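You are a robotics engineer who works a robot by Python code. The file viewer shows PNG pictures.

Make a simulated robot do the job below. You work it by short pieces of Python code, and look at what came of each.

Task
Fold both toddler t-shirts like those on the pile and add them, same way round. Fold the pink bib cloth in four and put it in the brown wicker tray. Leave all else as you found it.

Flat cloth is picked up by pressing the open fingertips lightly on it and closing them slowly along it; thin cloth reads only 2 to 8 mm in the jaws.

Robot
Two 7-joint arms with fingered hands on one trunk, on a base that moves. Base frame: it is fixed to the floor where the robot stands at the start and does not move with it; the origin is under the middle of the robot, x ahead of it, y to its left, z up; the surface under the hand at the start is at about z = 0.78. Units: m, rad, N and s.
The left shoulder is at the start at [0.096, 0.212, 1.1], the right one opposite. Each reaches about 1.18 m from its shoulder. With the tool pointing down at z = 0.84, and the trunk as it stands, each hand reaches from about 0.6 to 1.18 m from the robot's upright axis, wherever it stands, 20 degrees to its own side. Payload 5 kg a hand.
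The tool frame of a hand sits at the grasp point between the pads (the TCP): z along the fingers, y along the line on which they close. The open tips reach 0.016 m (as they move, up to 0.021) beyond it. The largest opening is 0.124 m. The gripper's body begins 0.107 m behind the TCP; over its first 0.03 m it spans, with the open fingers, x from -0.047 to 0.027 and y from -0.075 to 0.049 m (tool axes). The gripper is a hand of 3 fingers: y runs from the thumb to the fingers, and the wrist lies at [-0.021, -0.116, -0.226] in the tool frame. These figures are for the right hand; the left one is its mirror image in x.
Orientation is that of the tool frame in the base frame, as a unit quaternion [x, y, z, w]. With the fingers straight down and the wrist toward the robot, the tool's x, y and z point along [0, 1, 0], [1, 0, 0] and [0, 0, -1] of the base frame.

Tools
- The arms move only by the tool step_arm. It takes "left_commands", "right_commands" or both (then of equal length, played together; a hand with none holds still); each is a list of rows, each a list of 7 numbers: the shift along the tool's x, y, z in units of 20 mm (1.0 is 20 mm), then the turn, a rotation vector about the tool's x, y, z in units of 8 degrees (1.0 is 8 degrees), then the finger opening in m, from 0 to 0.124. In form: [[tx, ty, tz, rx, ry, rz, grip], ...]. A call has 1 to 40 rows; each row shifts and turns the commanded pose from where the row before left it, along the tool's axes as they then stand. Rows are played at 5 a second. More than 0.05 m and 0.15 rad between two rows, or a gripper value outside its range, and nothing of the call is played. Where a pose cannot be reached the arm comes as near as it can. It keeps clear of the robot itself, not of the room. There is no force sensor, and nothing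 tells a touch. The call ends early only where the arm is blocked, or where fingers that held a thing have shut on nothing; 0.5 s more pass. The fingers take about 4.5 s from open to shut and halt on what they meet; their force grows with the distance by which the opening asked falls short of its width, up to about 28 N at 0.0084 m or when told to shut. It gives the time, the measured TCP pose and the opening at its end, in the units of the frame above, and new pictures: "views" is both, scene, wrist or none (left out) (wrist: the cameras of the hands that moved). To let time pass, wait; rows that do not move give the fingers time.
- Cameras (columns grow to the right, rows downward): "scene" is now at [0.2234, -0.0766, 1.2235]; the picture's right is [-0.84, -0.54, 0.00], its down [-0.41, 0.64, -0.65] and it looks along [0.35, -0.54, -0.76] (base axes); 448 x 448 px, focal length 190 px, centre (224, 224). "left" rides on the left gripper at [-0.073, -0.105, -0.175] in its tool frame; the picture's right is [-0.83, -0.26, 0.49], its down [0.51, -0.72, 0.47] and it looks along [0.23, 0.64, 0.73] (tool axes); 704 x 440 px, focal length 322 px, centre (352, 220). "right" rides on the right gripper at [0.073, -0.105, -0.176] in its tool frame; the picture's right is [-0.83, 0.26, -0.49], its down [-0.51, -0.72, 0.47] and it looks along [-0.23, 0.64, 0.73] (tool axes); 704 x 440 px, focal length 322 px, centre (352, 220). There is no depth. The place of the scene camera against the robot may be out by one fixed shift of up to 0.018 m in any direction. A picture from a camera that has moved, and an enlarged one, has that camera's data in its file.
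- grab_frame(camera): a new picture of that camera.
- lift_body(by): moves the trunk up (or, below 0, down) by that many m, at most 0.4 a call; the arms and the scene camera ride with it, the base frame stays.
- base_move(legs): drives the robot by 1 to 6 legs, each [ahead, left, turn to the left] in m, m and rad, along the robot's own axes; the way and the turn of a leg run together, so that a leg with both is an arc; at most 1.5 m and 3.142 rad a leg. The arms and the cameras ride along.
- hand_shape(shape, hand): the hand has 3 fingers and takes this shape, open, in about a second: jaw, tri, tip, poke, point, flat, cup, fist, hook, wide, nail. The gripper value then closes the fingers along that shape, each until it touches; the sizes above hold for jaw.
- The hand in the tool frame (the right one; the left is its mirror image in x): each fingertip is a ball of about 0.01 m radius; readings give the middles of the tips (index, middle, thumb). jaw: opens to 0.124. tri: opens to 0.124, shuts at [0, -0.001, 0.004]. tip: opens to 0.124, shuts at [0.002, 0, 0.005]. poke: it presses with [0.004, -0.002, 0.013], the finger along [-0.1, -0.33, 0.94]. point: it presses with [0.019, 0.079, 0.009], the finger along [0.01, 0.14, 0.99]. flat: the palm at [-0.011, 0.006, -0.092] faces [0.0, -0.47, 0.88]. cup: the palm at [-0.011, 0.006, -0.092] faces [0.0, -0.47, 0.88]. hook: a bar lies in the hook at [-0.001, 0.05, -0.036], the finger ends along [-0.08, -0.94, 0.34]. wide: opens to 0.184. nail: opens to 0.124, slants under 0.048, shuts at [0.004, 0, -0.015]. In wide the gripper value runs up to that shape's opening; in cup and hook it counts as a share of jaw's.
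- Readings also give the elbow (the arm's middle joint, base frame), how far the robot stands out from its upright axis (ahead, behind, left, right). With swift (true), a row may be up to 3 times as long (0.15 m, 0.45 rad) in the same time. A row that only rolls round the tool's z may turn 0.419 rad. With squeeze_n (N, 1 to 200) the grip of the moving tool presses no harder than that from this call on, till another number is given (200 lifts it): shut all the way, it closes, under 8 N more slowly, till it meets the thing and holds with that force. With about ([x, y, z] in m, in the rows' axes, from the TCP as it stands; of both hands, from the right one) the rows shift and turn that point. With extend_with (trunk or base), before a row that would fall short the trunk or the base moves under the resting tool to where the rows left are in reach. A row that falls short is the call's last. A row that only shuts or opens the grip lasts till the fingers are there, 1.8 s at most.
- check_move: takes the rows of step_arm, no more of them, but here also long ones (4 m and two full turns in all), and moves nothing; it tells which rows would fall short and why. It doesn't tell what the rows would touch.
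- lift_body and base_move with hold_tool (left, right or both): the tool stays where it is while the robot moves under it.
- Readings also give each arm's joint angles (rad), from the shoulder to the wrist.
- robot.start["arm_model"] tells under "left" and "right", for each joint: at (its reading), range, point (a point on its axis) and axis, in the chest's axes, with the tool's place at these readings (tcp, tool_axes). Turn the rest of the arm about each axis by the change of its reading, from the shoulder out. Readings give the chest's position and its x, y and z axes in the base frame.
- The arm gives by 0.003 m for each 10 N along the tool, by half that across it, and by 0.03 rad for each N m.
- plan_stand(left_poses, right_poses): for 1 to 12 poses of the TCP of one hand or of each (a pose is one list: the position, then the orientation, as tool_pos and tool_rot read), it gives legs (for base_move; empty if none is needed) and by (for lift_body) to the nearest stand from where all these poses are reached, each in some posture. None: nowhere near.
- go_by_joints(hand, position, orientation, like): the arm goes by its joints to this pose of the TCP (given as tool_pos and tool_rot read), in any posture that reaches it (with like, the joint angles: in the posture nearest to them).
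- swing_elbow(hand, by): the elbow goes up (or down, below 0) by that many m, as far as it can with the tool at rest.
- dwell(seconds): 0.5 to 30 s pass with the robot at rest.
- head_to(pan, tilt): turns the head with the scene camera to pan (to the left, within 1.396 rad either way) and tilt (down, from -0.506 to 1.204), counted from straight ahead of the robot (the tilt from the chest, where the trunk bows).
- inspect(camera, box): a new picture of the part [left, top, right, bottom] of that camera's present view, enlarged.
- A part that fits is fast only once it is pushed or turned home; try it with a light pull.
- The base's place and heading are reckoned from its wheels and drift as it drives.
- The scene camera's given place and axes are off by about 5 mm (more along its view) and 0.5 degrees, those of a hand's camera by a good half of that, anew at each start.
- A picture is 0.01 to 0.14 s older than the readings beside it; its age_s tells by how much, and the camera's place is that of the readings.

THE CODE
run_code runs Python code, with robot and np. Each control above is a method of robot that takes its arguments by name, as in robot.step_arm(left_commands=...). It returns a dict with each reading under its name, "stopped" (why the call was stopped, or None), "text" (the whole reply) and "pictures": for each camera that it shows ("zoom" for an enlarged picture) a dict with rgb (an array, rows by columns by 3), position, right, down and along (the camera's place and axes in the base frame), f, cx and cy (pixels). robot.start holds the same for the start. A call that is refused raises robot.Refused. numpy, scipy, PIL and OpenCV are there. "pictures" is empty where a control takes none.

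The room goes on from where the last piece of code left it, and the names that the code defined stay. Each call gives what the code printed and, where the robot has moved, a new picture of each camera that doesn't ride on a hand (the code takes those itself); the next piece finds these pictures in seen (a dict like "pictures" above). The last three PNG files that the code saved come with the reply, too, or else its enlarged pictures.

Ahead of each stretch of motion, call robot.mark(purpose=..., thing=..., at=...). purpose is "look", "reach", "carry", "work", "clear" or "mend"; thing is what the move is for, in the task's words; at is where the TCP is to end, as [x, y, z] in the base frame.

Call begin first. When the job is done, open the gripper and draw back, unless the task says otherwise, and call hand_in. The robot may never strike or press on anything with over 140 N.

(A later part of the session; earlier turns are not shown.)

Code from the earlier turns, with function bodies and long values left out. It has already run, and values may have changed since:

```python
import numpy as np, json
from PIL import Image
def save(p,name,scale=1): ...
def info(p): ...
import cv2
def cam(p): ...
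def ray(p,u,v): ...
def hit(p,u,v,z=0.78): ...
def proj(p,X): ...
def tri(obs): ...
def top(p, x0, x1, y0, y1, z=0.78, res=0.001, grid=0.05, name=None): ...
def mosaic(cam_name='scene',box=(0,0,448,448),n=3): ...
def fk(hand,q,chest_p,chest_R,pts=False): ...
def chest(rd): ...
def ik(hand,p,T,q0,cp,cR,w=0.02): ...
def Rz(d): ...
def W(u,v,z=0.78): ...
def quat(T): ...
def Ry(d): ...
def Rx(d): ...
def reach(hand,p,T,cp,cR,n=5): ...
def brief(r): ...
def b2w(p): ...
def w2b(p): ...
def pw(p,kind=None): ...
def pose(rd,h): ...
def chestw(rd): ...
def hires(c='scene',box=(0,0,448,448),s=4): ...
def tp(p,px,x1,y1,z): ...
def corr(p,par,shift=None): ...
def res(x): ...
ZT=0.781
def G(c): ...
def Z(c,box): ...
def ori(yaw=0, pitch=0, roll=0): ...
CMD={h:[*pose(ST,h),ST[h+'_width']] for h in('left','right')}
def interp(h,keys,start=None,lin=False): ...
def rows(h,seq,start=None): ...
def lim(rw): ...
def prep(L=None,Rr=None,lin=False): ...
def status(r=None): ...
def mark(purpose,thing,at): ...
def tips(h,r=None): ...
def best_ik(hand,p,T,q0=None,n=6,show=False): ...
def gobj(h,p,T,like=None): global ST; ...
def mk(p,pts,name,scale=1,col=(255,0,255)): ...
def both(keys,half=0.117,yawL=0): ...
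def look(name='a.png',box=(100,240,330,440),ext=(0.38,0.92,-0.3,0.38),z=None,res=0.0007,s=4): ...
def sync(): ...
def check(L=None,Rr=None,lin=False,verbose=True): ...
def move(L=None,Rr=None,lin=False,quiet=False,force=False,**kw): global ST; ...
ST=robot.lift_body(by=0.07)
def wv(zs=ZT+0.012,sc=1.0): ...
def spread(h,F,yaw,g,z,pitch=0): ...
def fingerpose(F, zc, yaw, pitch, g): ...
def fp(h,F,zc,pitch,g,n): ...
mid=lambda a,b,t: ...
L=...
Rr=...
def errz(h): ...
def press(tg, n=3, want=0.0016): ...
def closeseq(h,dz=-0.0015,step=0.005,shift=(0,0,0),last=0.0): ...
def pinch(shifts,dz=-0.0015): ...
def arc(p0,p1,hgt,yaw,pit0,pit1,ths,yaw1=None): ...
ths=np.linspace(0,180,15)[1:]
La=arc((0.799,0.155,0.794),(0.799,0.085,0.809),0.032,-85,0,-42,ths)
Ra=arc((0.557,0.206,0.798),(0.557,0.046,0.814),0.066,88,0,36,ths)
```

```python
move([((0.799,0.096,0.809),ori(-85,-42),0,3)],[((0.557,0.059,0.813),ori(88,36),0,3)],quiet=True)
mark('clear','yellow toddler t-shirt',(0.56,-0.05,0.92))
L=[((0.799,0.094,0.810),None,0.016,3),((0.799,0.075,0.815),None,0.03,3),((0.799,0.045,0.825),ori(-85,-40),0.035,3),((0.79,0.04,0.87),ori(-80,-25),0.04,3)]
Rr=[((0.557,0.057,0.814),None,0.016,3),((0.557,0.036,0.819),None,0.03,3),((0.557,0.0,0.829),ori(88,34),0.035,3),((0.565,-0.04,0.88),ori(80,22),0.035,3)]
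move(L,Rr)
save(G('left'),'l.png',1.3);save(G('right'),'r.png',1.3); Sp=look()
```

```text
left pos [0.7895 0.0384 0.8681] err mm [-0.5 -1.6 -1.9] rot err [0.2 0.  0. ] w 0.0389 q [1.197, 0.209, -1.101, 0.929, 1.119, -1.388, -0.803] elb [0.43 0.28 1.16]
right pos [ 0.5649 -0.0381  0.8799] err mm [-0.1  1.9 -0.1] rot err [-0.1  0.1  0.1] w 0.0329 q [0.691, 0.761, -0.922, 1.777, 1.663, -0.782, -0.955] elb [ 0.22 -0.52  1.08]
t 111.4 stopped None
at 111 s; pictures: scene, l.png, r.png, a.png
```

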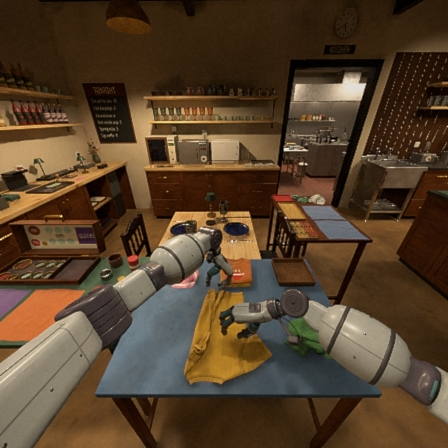

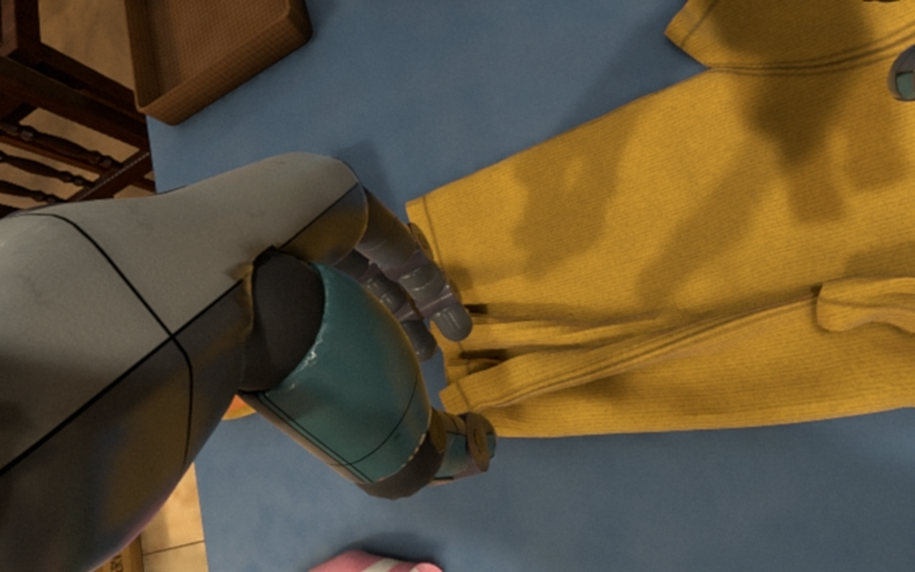

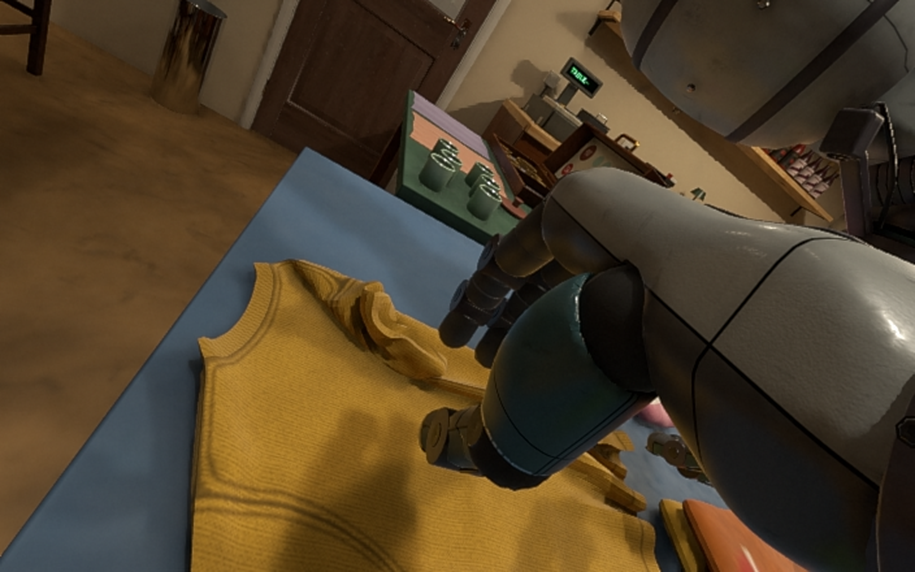

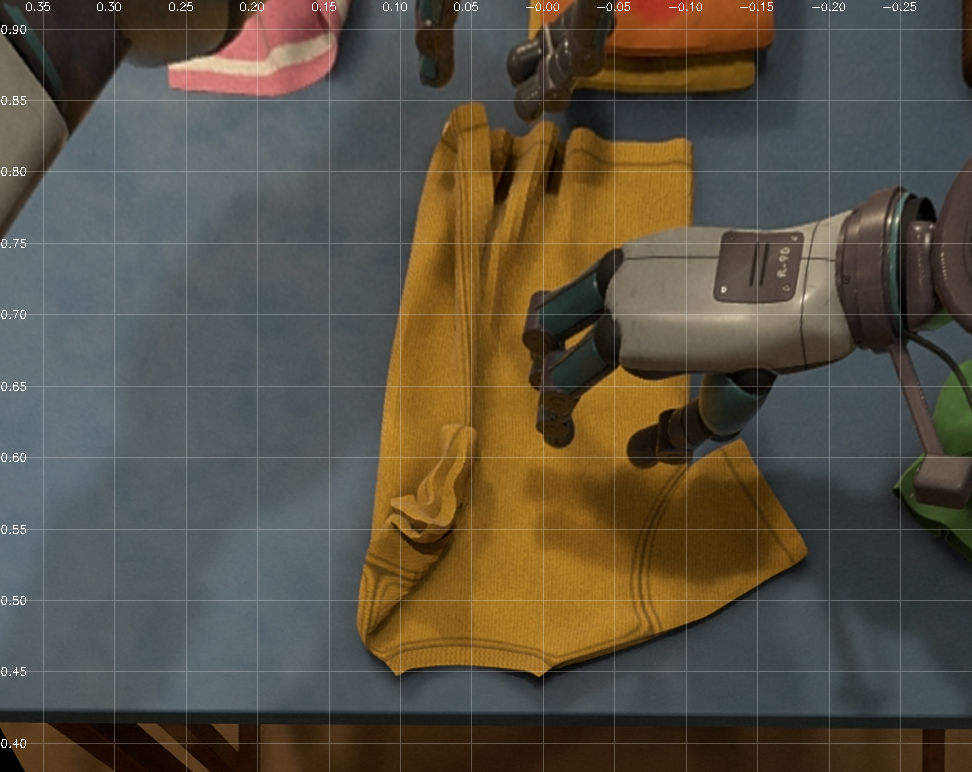

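```python
Sa=Z('scene',[170,320,245,395]);save(Sa,'a.png',1.7)
Sb=Z('scene',[180,270,255,345]);save(Sb,'b.png',1.7)
Ra_=Z('right',[180,170,420,320]);save(Ra_,'r.png',1.2)
```

```text
at 111 s; pictures: a.png, b.png, r.png
```

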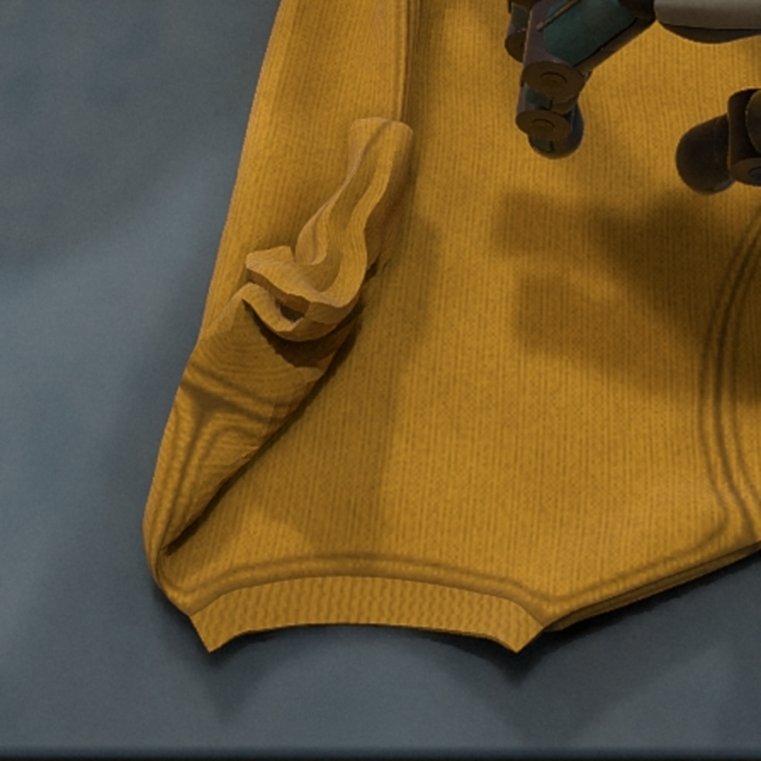

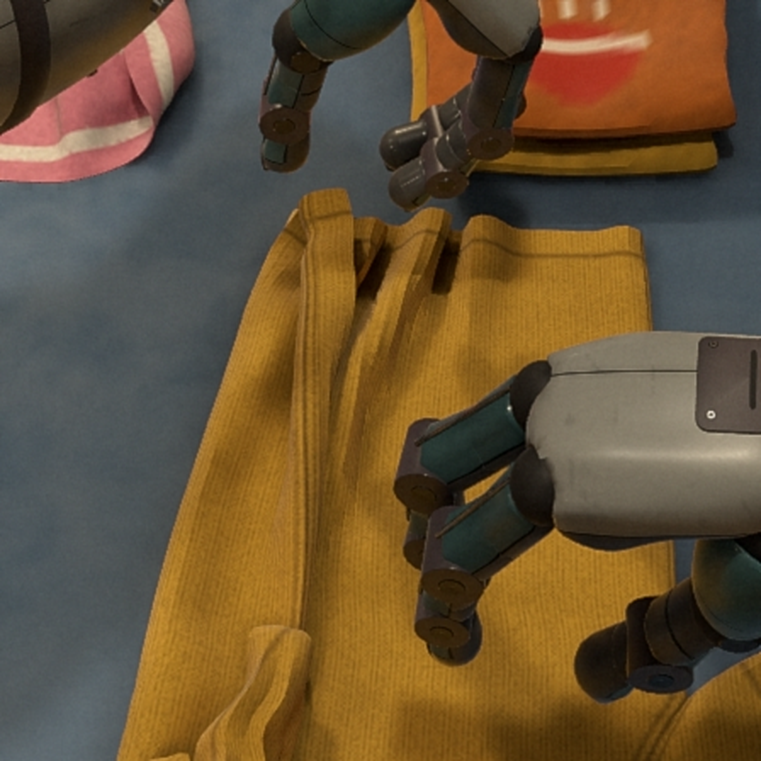

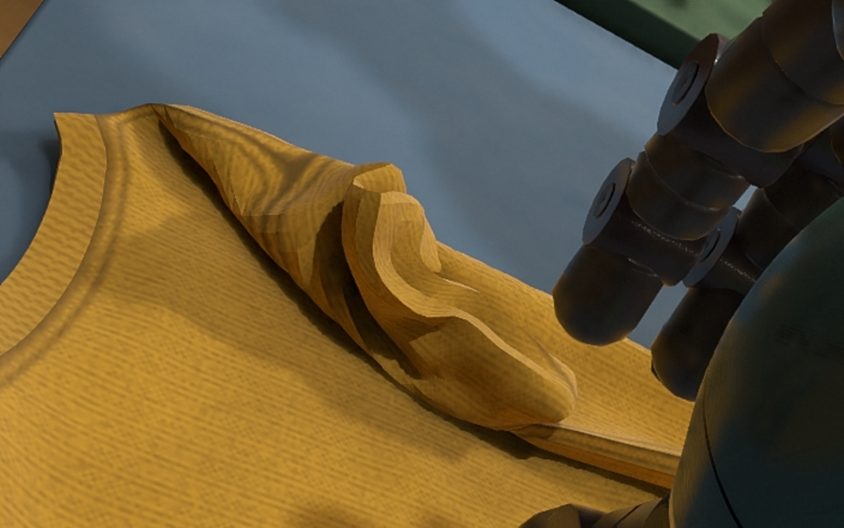

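```python
def tr(*o):
    X,e=tri([(p,u/s,v/s) for p,s,u,v in o]); print(X.round(4),np.round(e,4)); return X
def epi(pa,sa,u,v,pb,sb,name,zs=np.arange(0.78,0.86,0.01)):
    im=np.ascontiguousarray(np.array(Image.open(name).convert('RGB')))
    for z in zs:
        a,b=proj(pb,hit(pa,u/sa,v/sa,z))*sb; cv2.circle(im,(int(a),int(b)),2,(255,0,255),-1)
    cv2.putText(im,'%d,%d'%(u,v),(int(a)+3,int(b)),cv2.FONT_HERSHEY_SIMPLEX,0.4,(255,255,255),1)
    Image.fromarray(im).save(name)
for u,v in[(247,255),(243,290),(290,338),(335,310),(362,270),(385,125),(412,130),(352,122)]: epi(Sa,1.7,u,v,Ra_,1.2,'r.png')
```

```text
at 111 s; pictures: r.png
```

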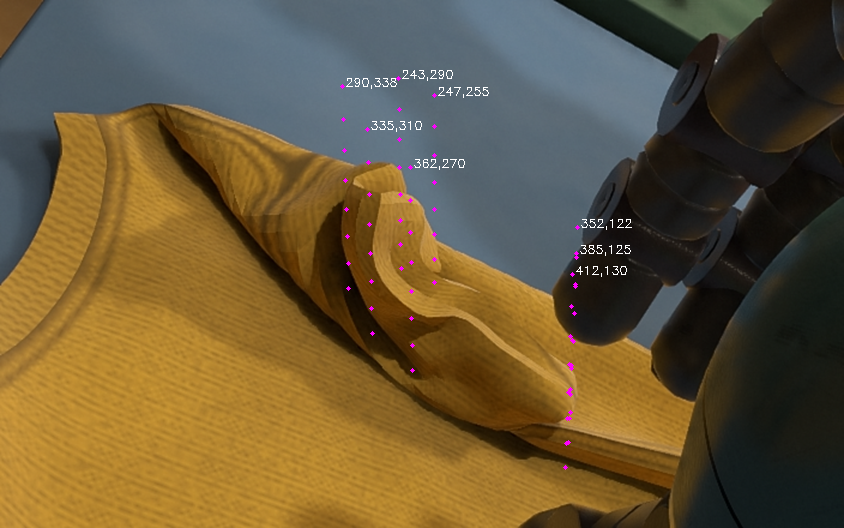

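```python
mark('mend','yellow toddler t-shirt, pleats at the hem',(0.785,0.122,0.795))
L=[((0.785,0.068,0.865),ori(-80,-8),0.02,4),((0.782,0.070,0.835),ori(-80,0),0.0,4)]
Rr=[((0.70,-0.08,0.88),ori(50,5),0.03,5),((0.785,-0.082,0.825),ori(25,0),0.03,4)]
move(L,Rr,quiet=True)
press({'left':(0.782,0.070,0.795),'right':(0.785,-0.082,0.7955)},n=4)
move(L=[((0.784,0.120,CMD['left'][0][2]),None,0,7)])
save(G('left'),'l.png',1.3);save(G('right'),'r.png',1.3); Sp=look()
```

```text
{'left': (np.float64(0.795), np.float64(1.7)), 'right': (np.float64(0.7955), np.float64(0.9))}
left pos [0.7822 0.1183 0.7941] err mm [-1.8 -1.7 -0.9] rot err [-0.1  0.1  0.2] w 0.0 q [0.983, 0.379, -0.85, 0.937, 1.419, -1.169, -1.201] elb [0.37 0.36 1.09]
right pos [ 0.7846 -0.0794  0.7975] err mm [-0.4  2.6  2. ] rot err [-0.1  0.  -0.1] w 0.0294 q [0.883, 0.456, -0.97, 1.328, 0.667, -0.906, 0.291] elb [ 0.33 -0.4   1.07]
t 117.0 stopped None
at 123 s; pictures: scene, l.png, r.png, a.png
```

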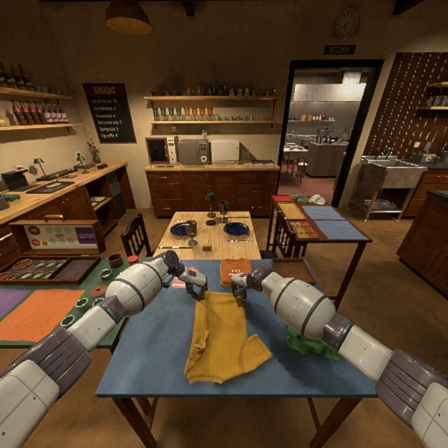

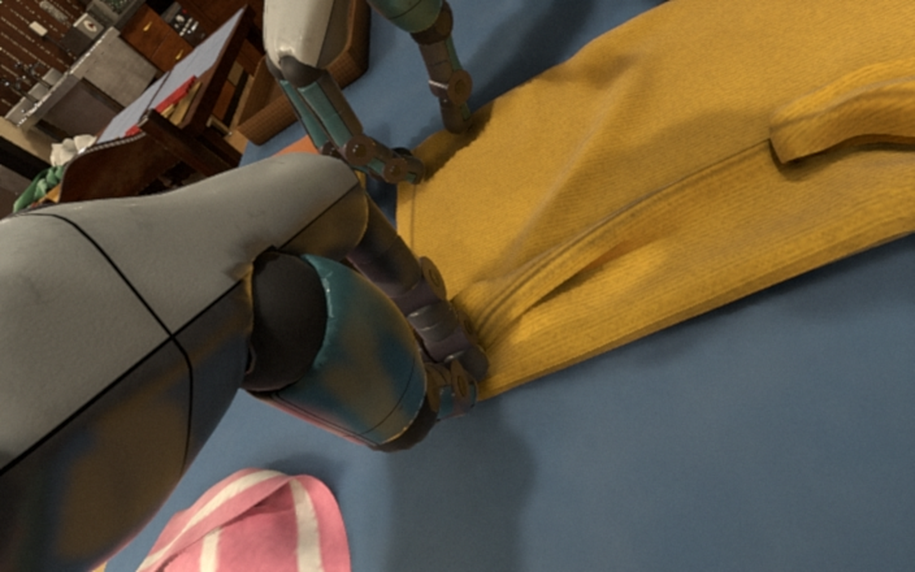

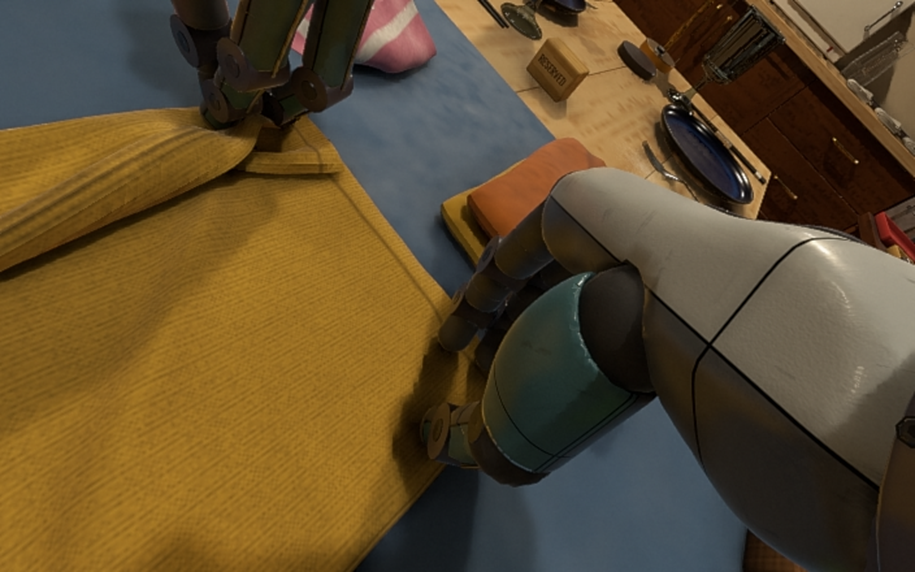

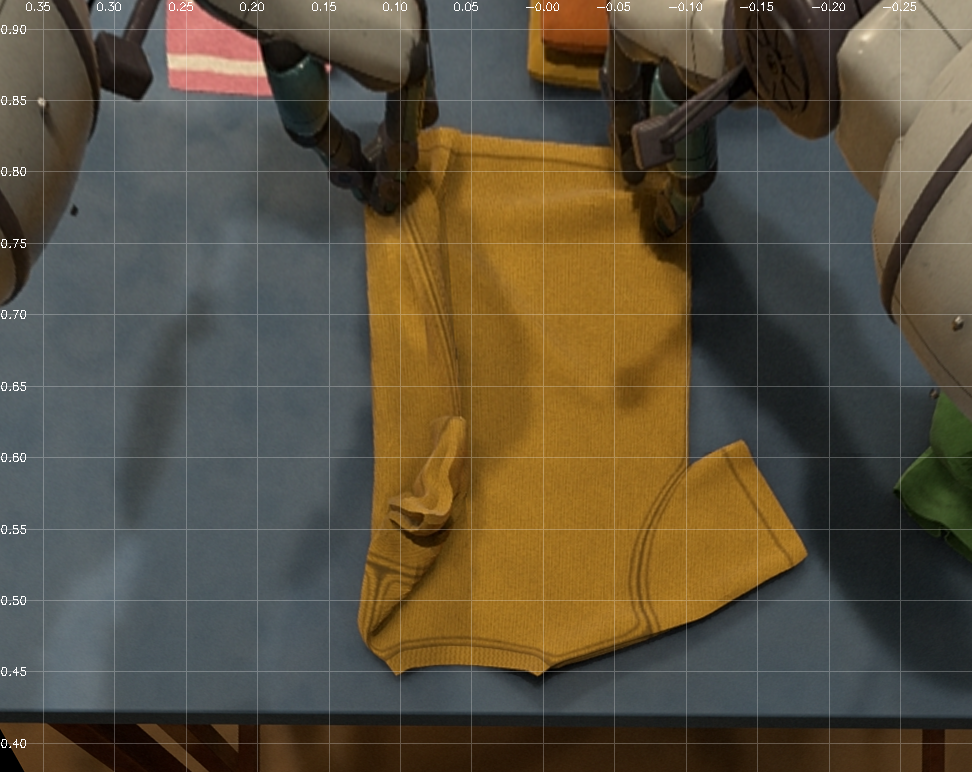

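```python
mark('mend','yellow toddler t-shirt, bunched left sleeve',(0.565,0.075,0.815))
L=[((0.784,0.122,0.825),None,0,2),((0.73,0.118,0.85),ori(-80,5),0,3),((0.668,0.110,0.825),ori(-80,8),0,4)]
Rr=[((0.783,-0.082,0.825),None,0.03,2),((0.67,-0.04,0.88),ori(55,5),0.04,4),((0.562,0.045,0.87),ori(85,10),0.045,4)]
move(L,Rr)
La_=G('left');Ra_=G('right');save(La_,'l.png',1.3);save(Ra_,'r.png',1.3)
```

```text
left pos [0.6682 0.1094 0.8237] err mm [ 0.2 -0.6 -1.3] rot err [0.  0.2 0. ] w 0.0 q [0.756, 0.59, -0.778, 1.431, 1.473, -1.1, -1.033] elb [0.27 0.45 1.05]
right pos [0.5618 0.0465 0.87  ] err mm [-0.2  1.5  0. ] rot err [-0.1  0.2  0.1] w 0.0443 q [0.873, 0.6, -1.11, 1.747, 1.379, -0.909, -0.667] elb [ 0.3  -0.46  1.08]
t 126.8 stopped None
at 127 s; pictures: scene, l.png, r.png
```

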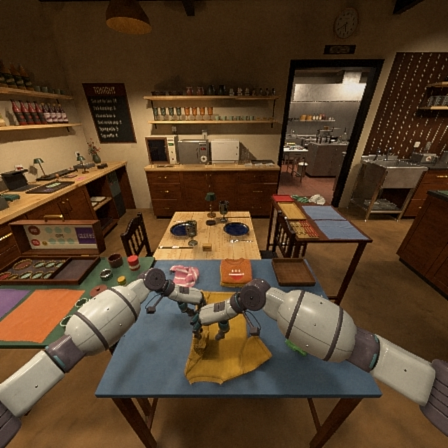

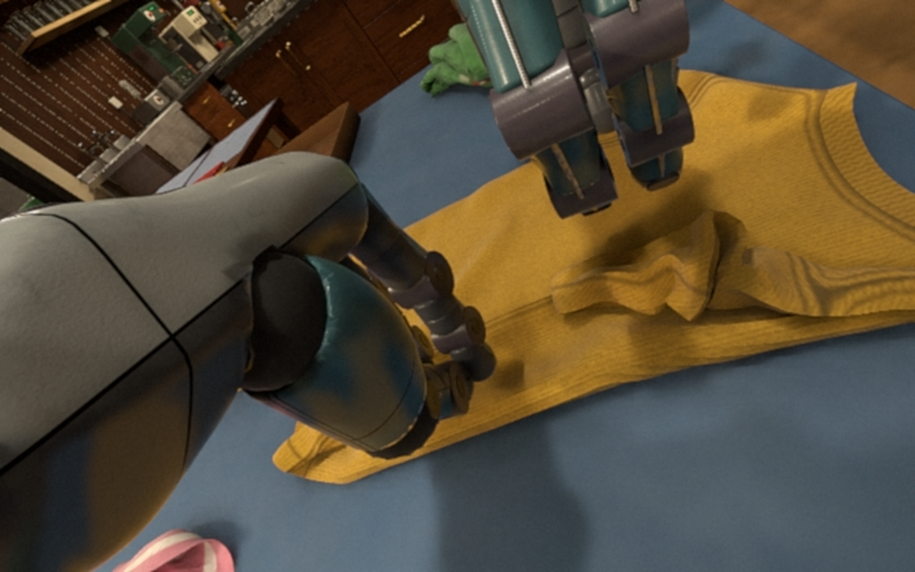

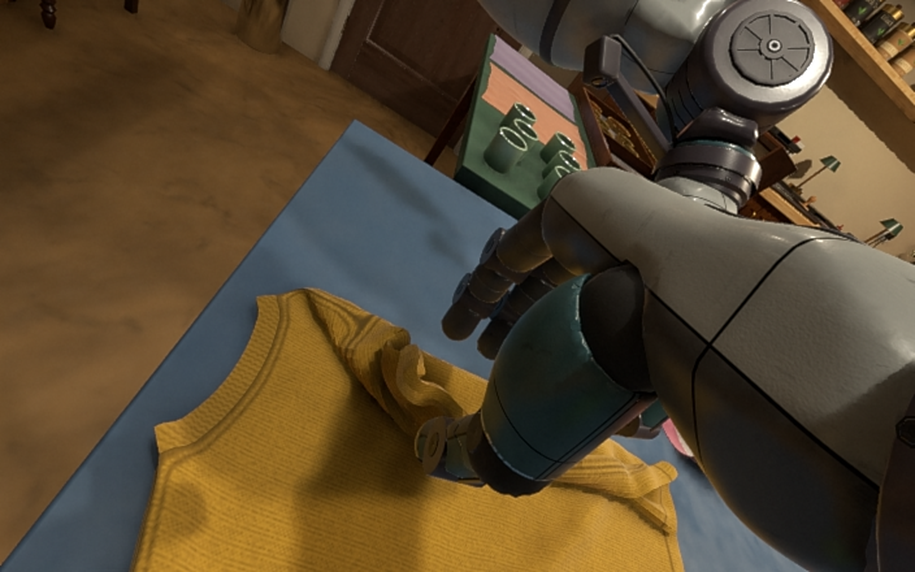

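```python
La_=Z('left',[410,140,650,290]);Ra_=Z('right',[230,220,406,330]);save(La_,'l.png',1.3);save(Ra_,'r.png',1.3)
```

```text
at 127 s; pictures: l.png, r.png
```

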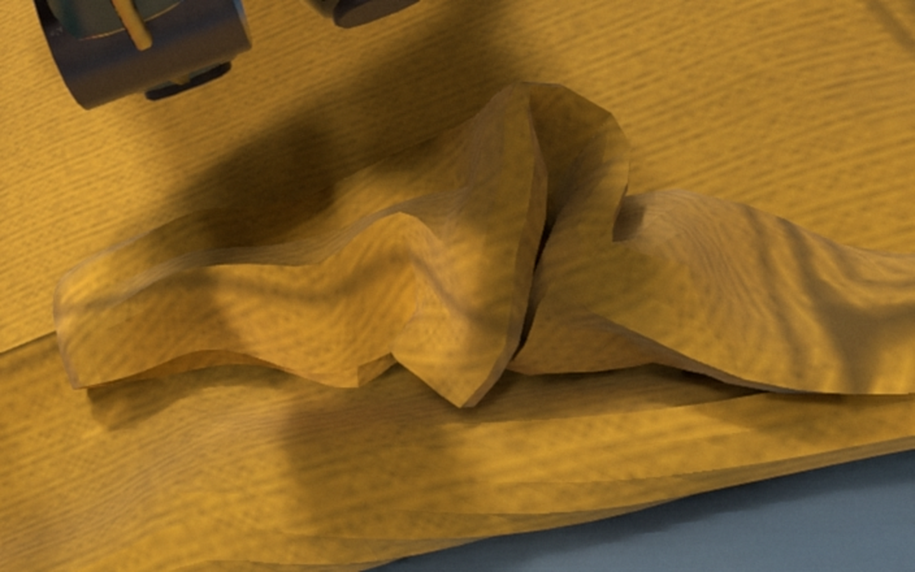

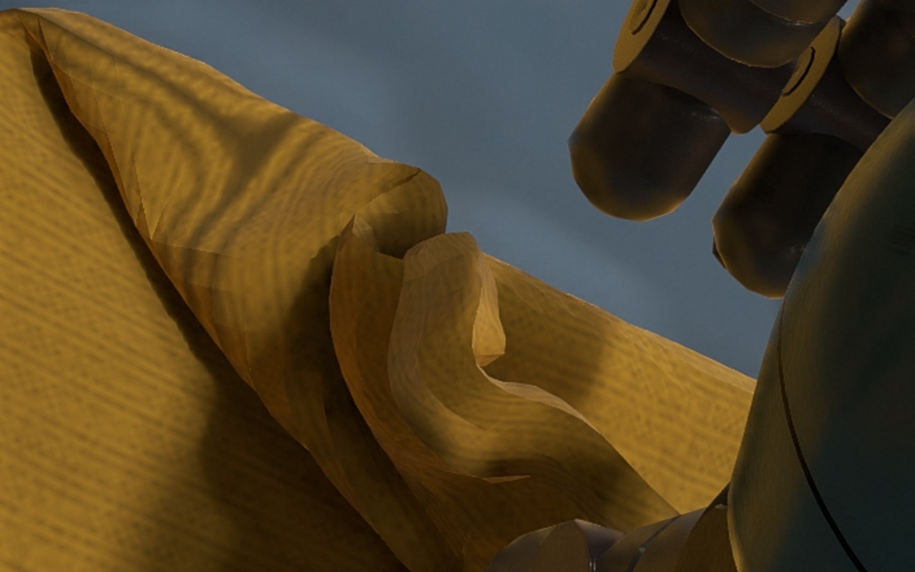

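```python
tr((La_,1.3,467,405),(Ra_,1.3,495,358)); tr((La_,1.3,525,85),(Ra_,1.3,395,380))
move(L=[((0.668,0.110,0.796),None,0,4)],Rr=[((0.566,0.10,0.855),ori(88,5),0.022,4)],quiet=True); print(errz('left'))
move(Rr=[((0.568,0.124,0.84),ori(88,0),0.012,2),((0.568,0.126,0.8065),None,0.0,4),((0.567,0.115,0.8055),None,0,2),((0.564,0.06,0.804),None,0,6),((0.560,0.0,0.8025),None,0,6)])
save(G('left'),'l.png',1.3);save(G('right'),'r.png',1.3); Sp=look()
```

```text
[0.5628 0.0963 0.7907] [0.0092 0.0092]
[0.5362 0.0637 0.8202] [0.0089 0.0089]
-0.000500000000000056
left pos [0.6676 0.1093 0.7957] err mm [-0.4 -0.7 -0.3] rot err [0.  0.2 0. ] w 0.0 q [0.738, 0.569, -0.782, 1.381, 1.473, -1.079, -1.084] elb [0.27 0.45 1.05]
right pos [0.5607 0.0017 0.8033] err mm [0.7 1.7 0.8] rot err [ 0.1  0.  -0.1] w 0.0 q [0.885, 0.602, -1.185, 1.663, 1.319, -0.977, -0.721] elb [ 0.3  -0.46  1.08]
t 133.5 stopped None
at 134 s; pictures: scene, l.png, r.png, a.png
```

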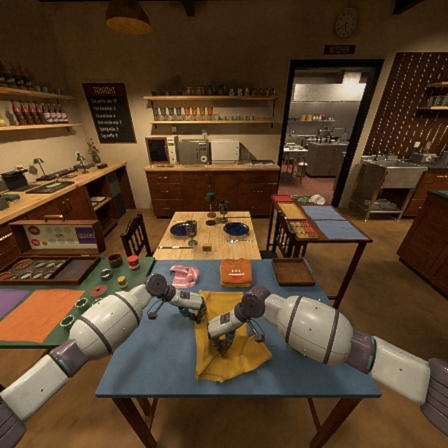

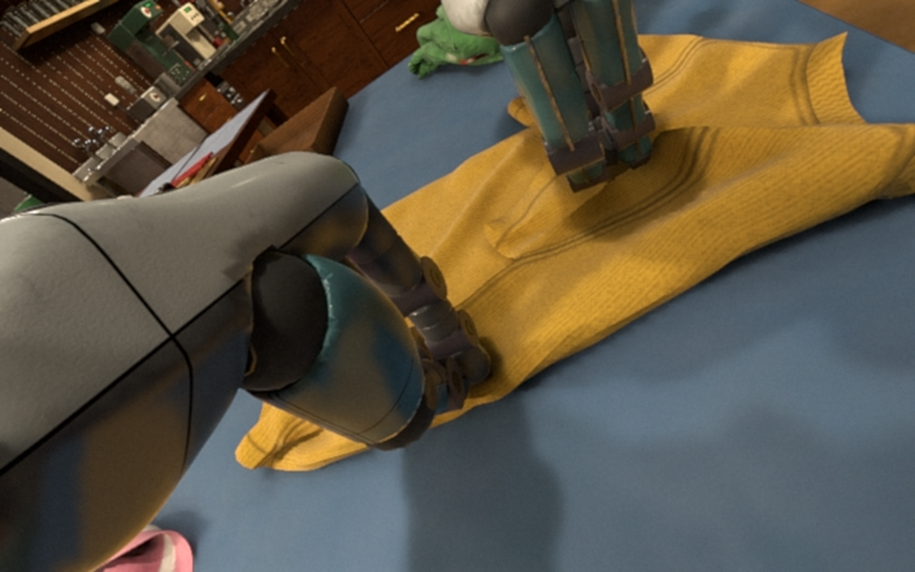

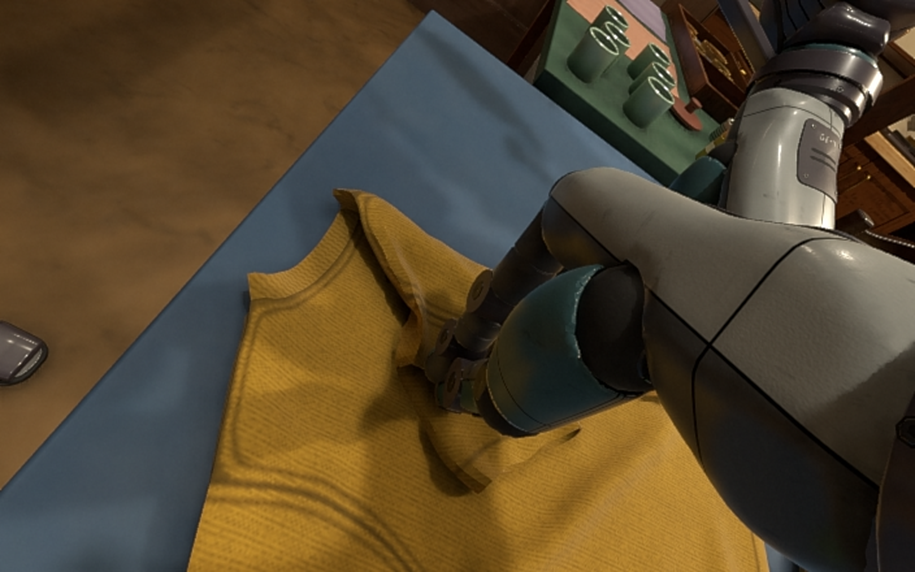

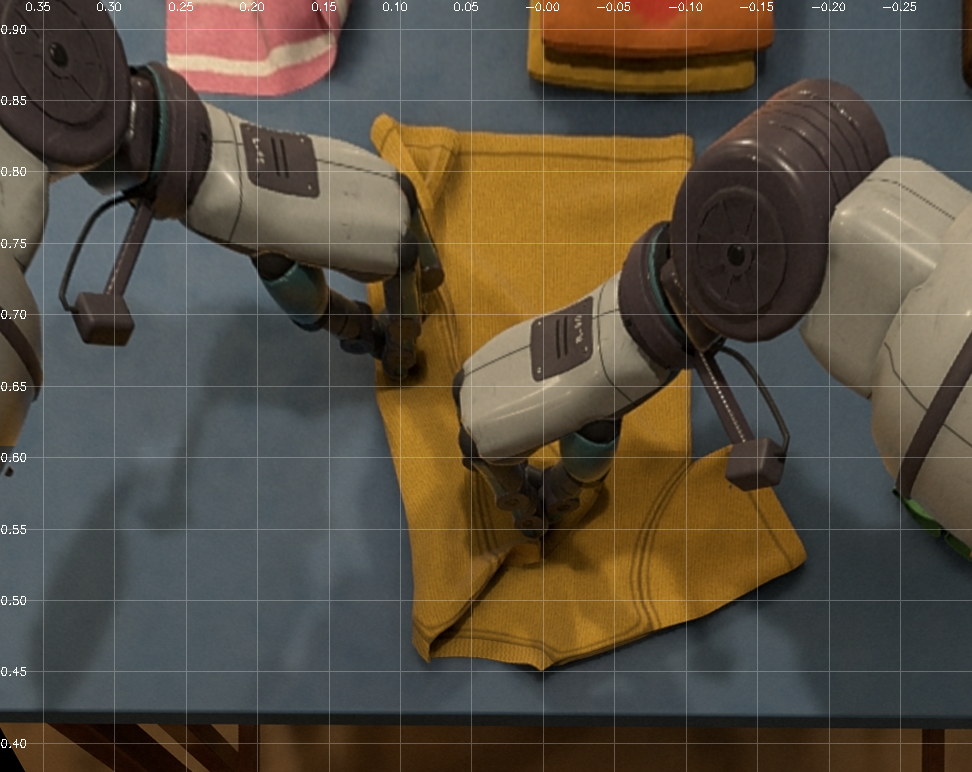

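```python
mark('clear','yellow toddler t-shirt',(0.56,-0.16,0.89))
L=[((0.668,0.112,0.825),None,0,2),((0.62,0.19,0.88),ori(-75,5),0,5)]
Rr=[((0.560,-0.003,0.835),None,0,2),((0.57,-0.15,0.89),ori(70,5),0,5)]
move(L,Rr)
save(G('left'),'l.png',1.3);save(G('right'),'r.png',1.3); Sp=look()
```

```text
left pos [0.6196 0.1885 0.8796] err mm [-0.4 -1.5 -0.4] rot err [-0.1  0.2 -0.2] w 0.0 q [0.691, 0.798, -0.723, 1.674, 1.477, -1.107, -0.866] elb [0.22 0.54 1.09]
right pos [ 0.5695 -0.1481  0.8903] err mm [-0.5  1.9  0.3] rot err [-0.1  0.   0.2] w 0.0 q [0.817, 0.935, -1.019, 1.874, 1.407, -0.86, -0.557] elb [ 0.22 -0.58  1.15]
t 136.2 stopped None
at 136 s; pictures: scene, l.png, r.png, a.png
```

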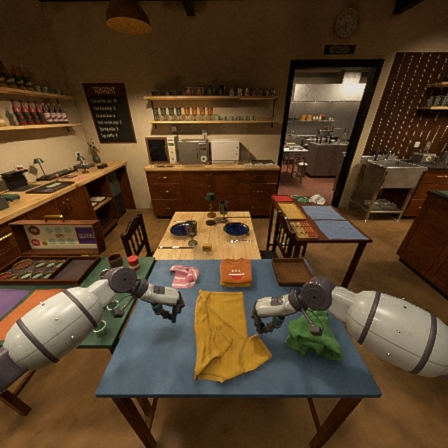

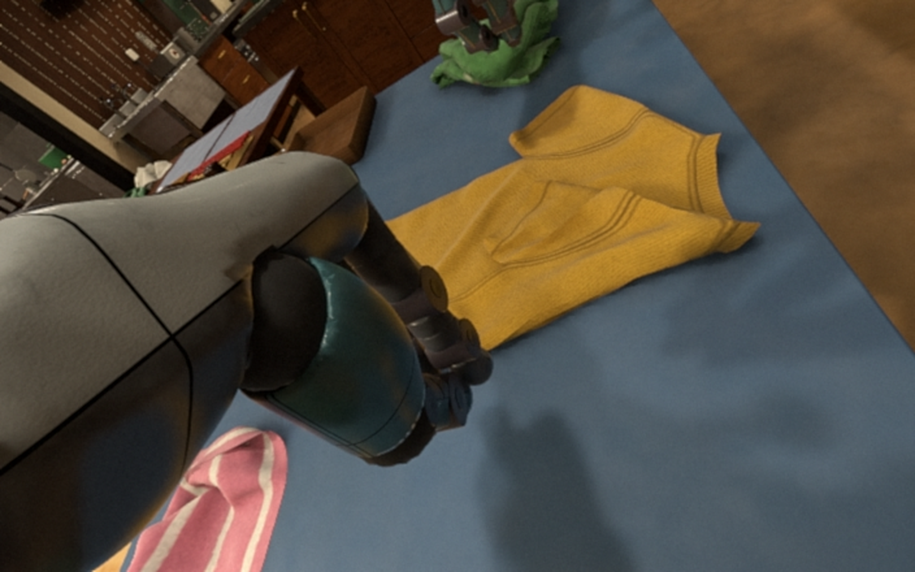

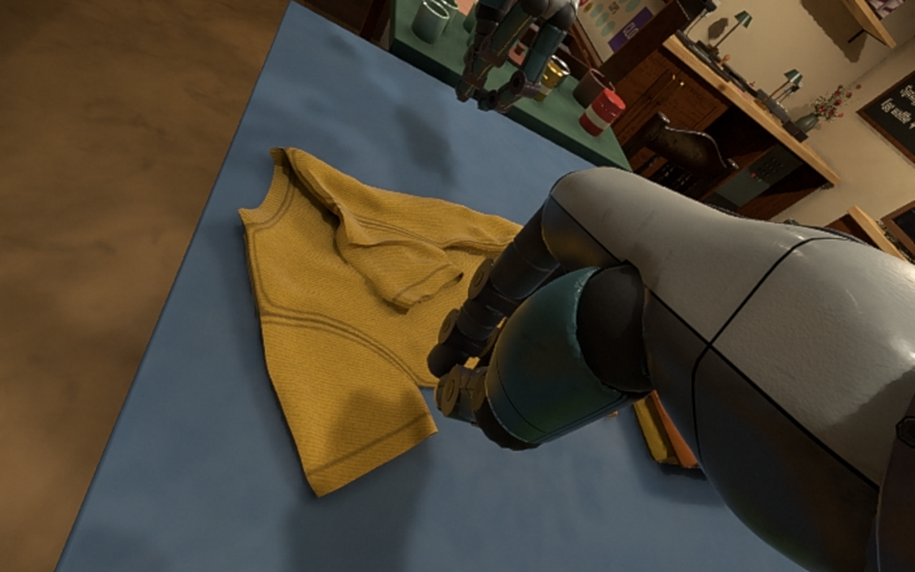

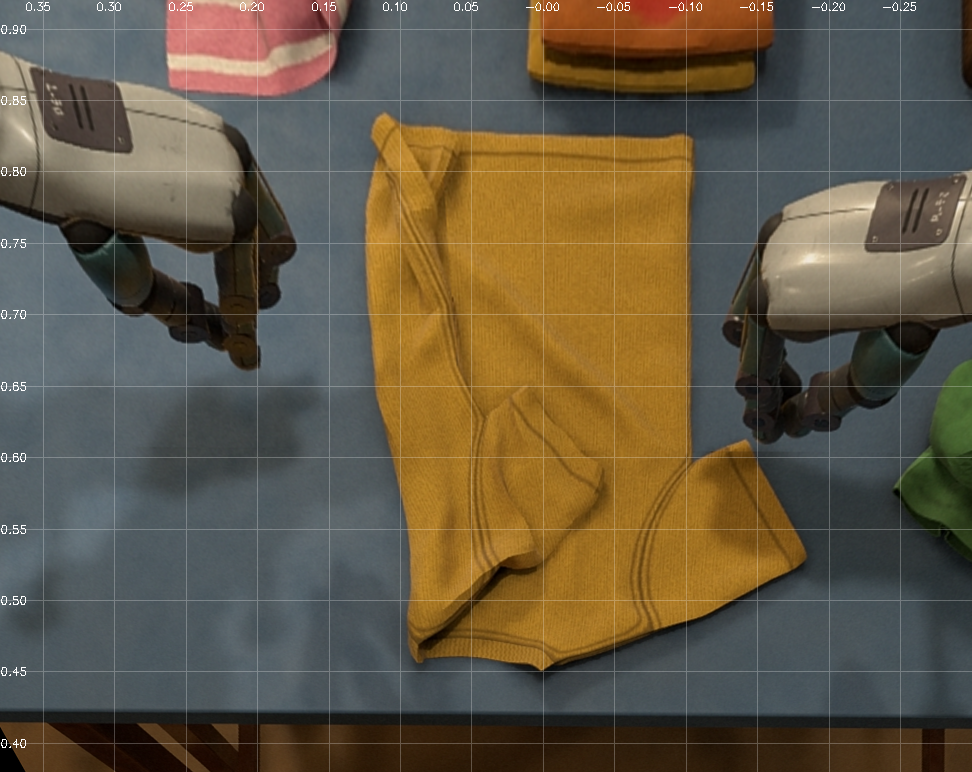

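```python
mark('mend','yellow toddler t-shirt, left fold',(0.522,0.122,0.796))
L=[((0.54,0.075,0.86),ori(-80,0),0,5),((0.528,0.052,0.82),ori(-80,0),0,3)]
Rr=[((0.53,-0.095,0.86),ori(40,0),0.02,5),((0.52,-0.088,0.82),ori(28,0),0.03,3)]
move(L,Rr,quiet=True)
press({'right':(0.52,-0.088,0.7955)},n=3)
move(L=[((0.528,0.052,0.7965),None,0,3)])
move(L=[((0.524,0.090,0.7962),None,0,5)])
save(G('left'),'l.png',1.3);save(G('right'),'r.png',1.3); Sp=look()
```

```text
{'right': (np.float64(0.7955), np.float64(0.7))}
left pos [0.5276 0.051  0.7961] err mm [-0.4 -1.  -0.4] rot err [-0.3 -0.1 -0.1] w 0.0 q [0.62, 0.658, -0.901, 1.796, 1.157, -1.056, -0.66] elb [0.21 0.48 1.03]
right pos [ 0.5203 -0.0863  0.7972] err mm [0.3 1.7 1.7] rot err [-0.  -0.1 -0.1] w 0.03 q [0.534, 0.754, -0.983, 2.021, 0.384, -1.035, 0.614] elb [ 0.17 -0.52  1.04]
t 141.3 stopped None
left pos [0.5233 0.0887 0.7963] err mm [-0.7 -1.3  0.1] rot err [-0.3 -0.1 -0.1] w 0.0 q [0.597, 0.721, -0.874, 1.81, 1.211, -1.042, -0.712] elb [0.2  0.51 1.05]
right pos [ 0.5202 -0.0862  0.7975] err mm [0.2 1.8 2. ] rot err [-0.1  0.  -0.1] w 0.027 q [0.534, 0.754, -0.983, 2.021, 0.384, -1.037, 0.614] elb [ 0.17 -0.52  1.04]
t 143.0 stopped None
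at 143 s; pictures: scene, l.png, r.png, a.png
```

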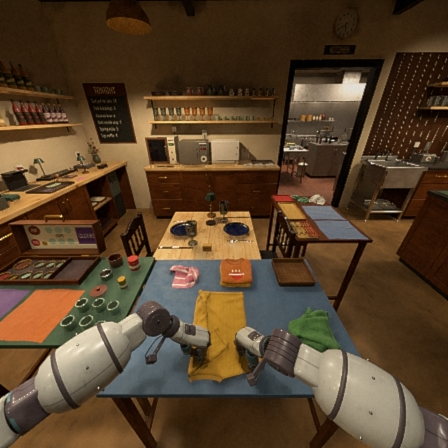

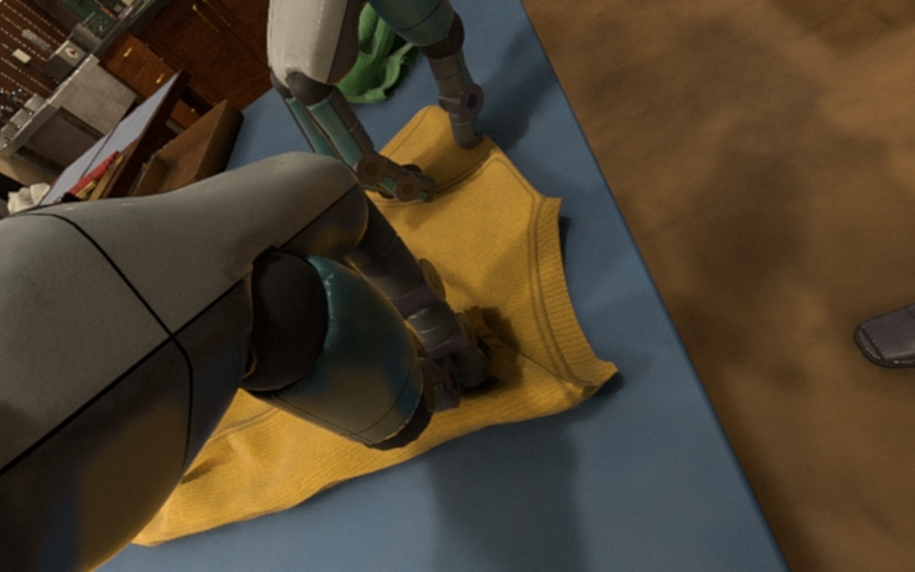

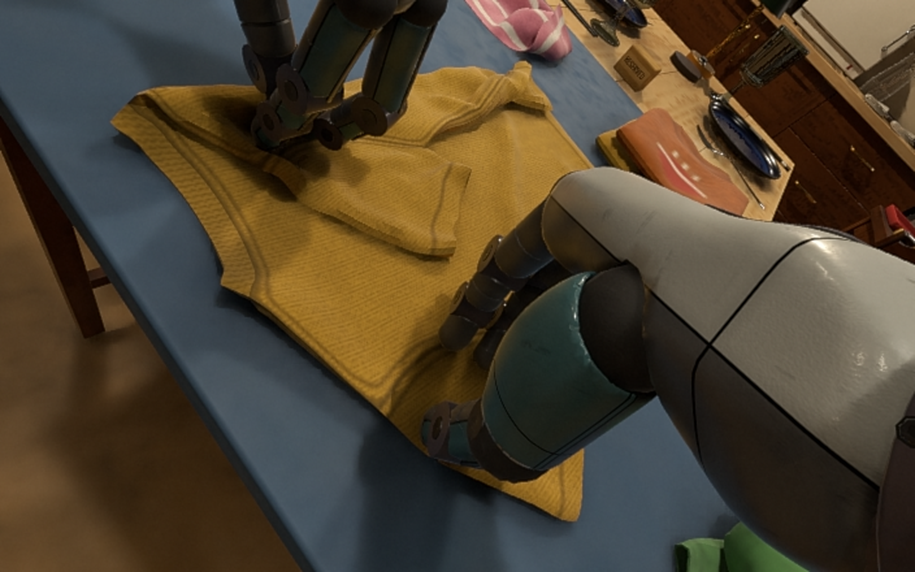

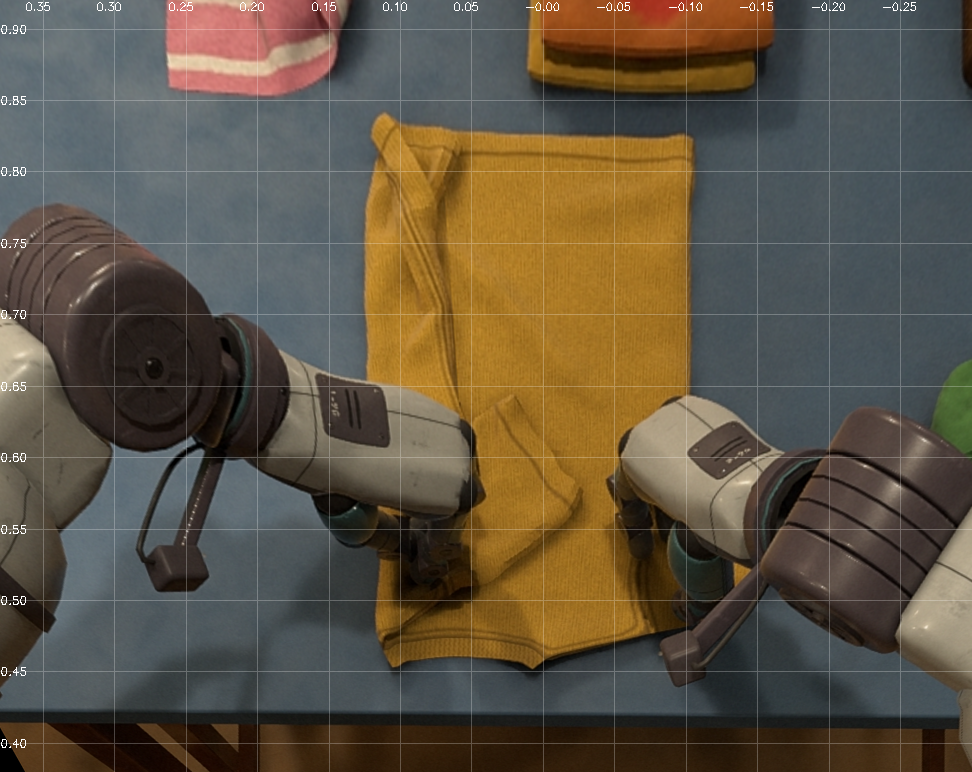

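```python
move(L=[((0.521,0.122,0.7962),None,0,4)],quiet=True)
mark('clear','yellow toddler t-shirt',(0.6,0.12,0.89))
L=[((0.521,0.123,0.825),None,0,2),((0.56,0.17,0.885),ori(-75,5),0.015,4)]
Rr=[((0.52,-0.09,0.825),None,0.03,2),((0.58,-0.16,0.885),ori(35,3),0.03,4)]
move(L,Rr)
save(G('left'),'l.png',1.3);save(G('right'),'r.png',1.3); Sp=look()
```

```text
ENDED SHORT: t: 146.1
left_tool_pos: [0.41, -0.3188, 0.836]
left_tool_rot: [0.996, -0.087, 0.0, 0.007]
left_width: 0.0043
left_shape: jaw
left_fingertips: [[-0.01, 0.0104, 0.0053], [0.0169, 0.0123, 0.0044], [0.0024, -0.0083, 0.0014]]
left_joint angles: [0.599, 0.805, -0.824, 1.878, 1.279, -1.061, -0.703]
left_elbow: [0.2442, 0.186, 1.072]
right_tool_pos: [0.3325, -0.5234, 0.8376]
right_tool_rot: [0.654, 0.756, 0.005, 0.003]
right_width: 0.0311
right_shape: jaw
right_fingertips: [[0.0088, 0.0258, 0.0042], [-0
left pos [0.5228 0.1255 0.836 ] err mm [-37.2 -44.5 -49. ] rot err [ 4.1  0.9 -3.9] w 0.0043 q [0.599, 0.805, -0.824, 1.878, 1.279, -1.061, -0.703] elb [0.19 0.54 1.07]
right pos [ 0.5241 -0.0933  0.8376] err mm [-55.9  66.7 -47.4] rot err [-1.2  2.  -5.6] w 0.0311 q [0.579, 0.798, -0.97, 2.082, 0.454, -1.059, 0.597] elb [ 0.18 -0.54  1.06]
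t 146.1 stopped stopped in row 3 (right hand): the held thing left the tool; the commanded pose is now the measured one
Traceback (most recent call last):
  File "code51", line 6, in <module>
    move(L,Rr)
    ~~~~^^^^^^
  File "code25", line 29, in move
    print('ENDED SHORT:',r['text'][:500]); status(); sync(); raise RuntimeError('ended short')
                                                             ^^^^^^^^^^^^^^^^^^^^^^^^^^^^^^^^^
RuntimeError: ended short
at 146 s; pictures: scene
```

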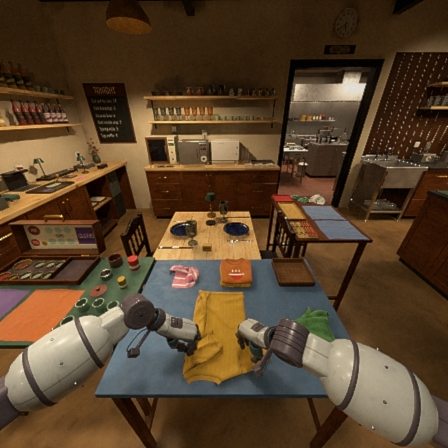

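```python
CMD['left'][2]=0.012;CMD['right'][2]=0.031
move([((0.56,0.18,0.885),ori(-75,5),0.02,4)],[((0.58,-0.17,0.885),ori(35,3),0.031,4)])
save(G('left'),'l.png',1.3);save(G('right'),'r.png',1.3); Sp=look()
```

```text
left pos [0.5595 0.1802 0.8842] err mm [-0.5  0.2 -0.8] rot err [ 0.   0.4 -0.2] w 0.0184 q [0.611, 0.88, -0.723, 1.841, 1.449, -1.054, -0.775] elb [0.18 0.56 1.1 ]
right pos [ 0.5802 -0.1703  0.8841] err mm [ 0.2 -0.3 -0.9] rot err [0.  0.3 0.1] w 0.0321 q [0.682, 0.942, -0.93, 2.014, 0.759, -0.901, 0.351] elb [ 0.19 -0.58  1.13]
t 147.4 stopped None
at 147 s; pictures: scene, l.png, r.png, a.png
```

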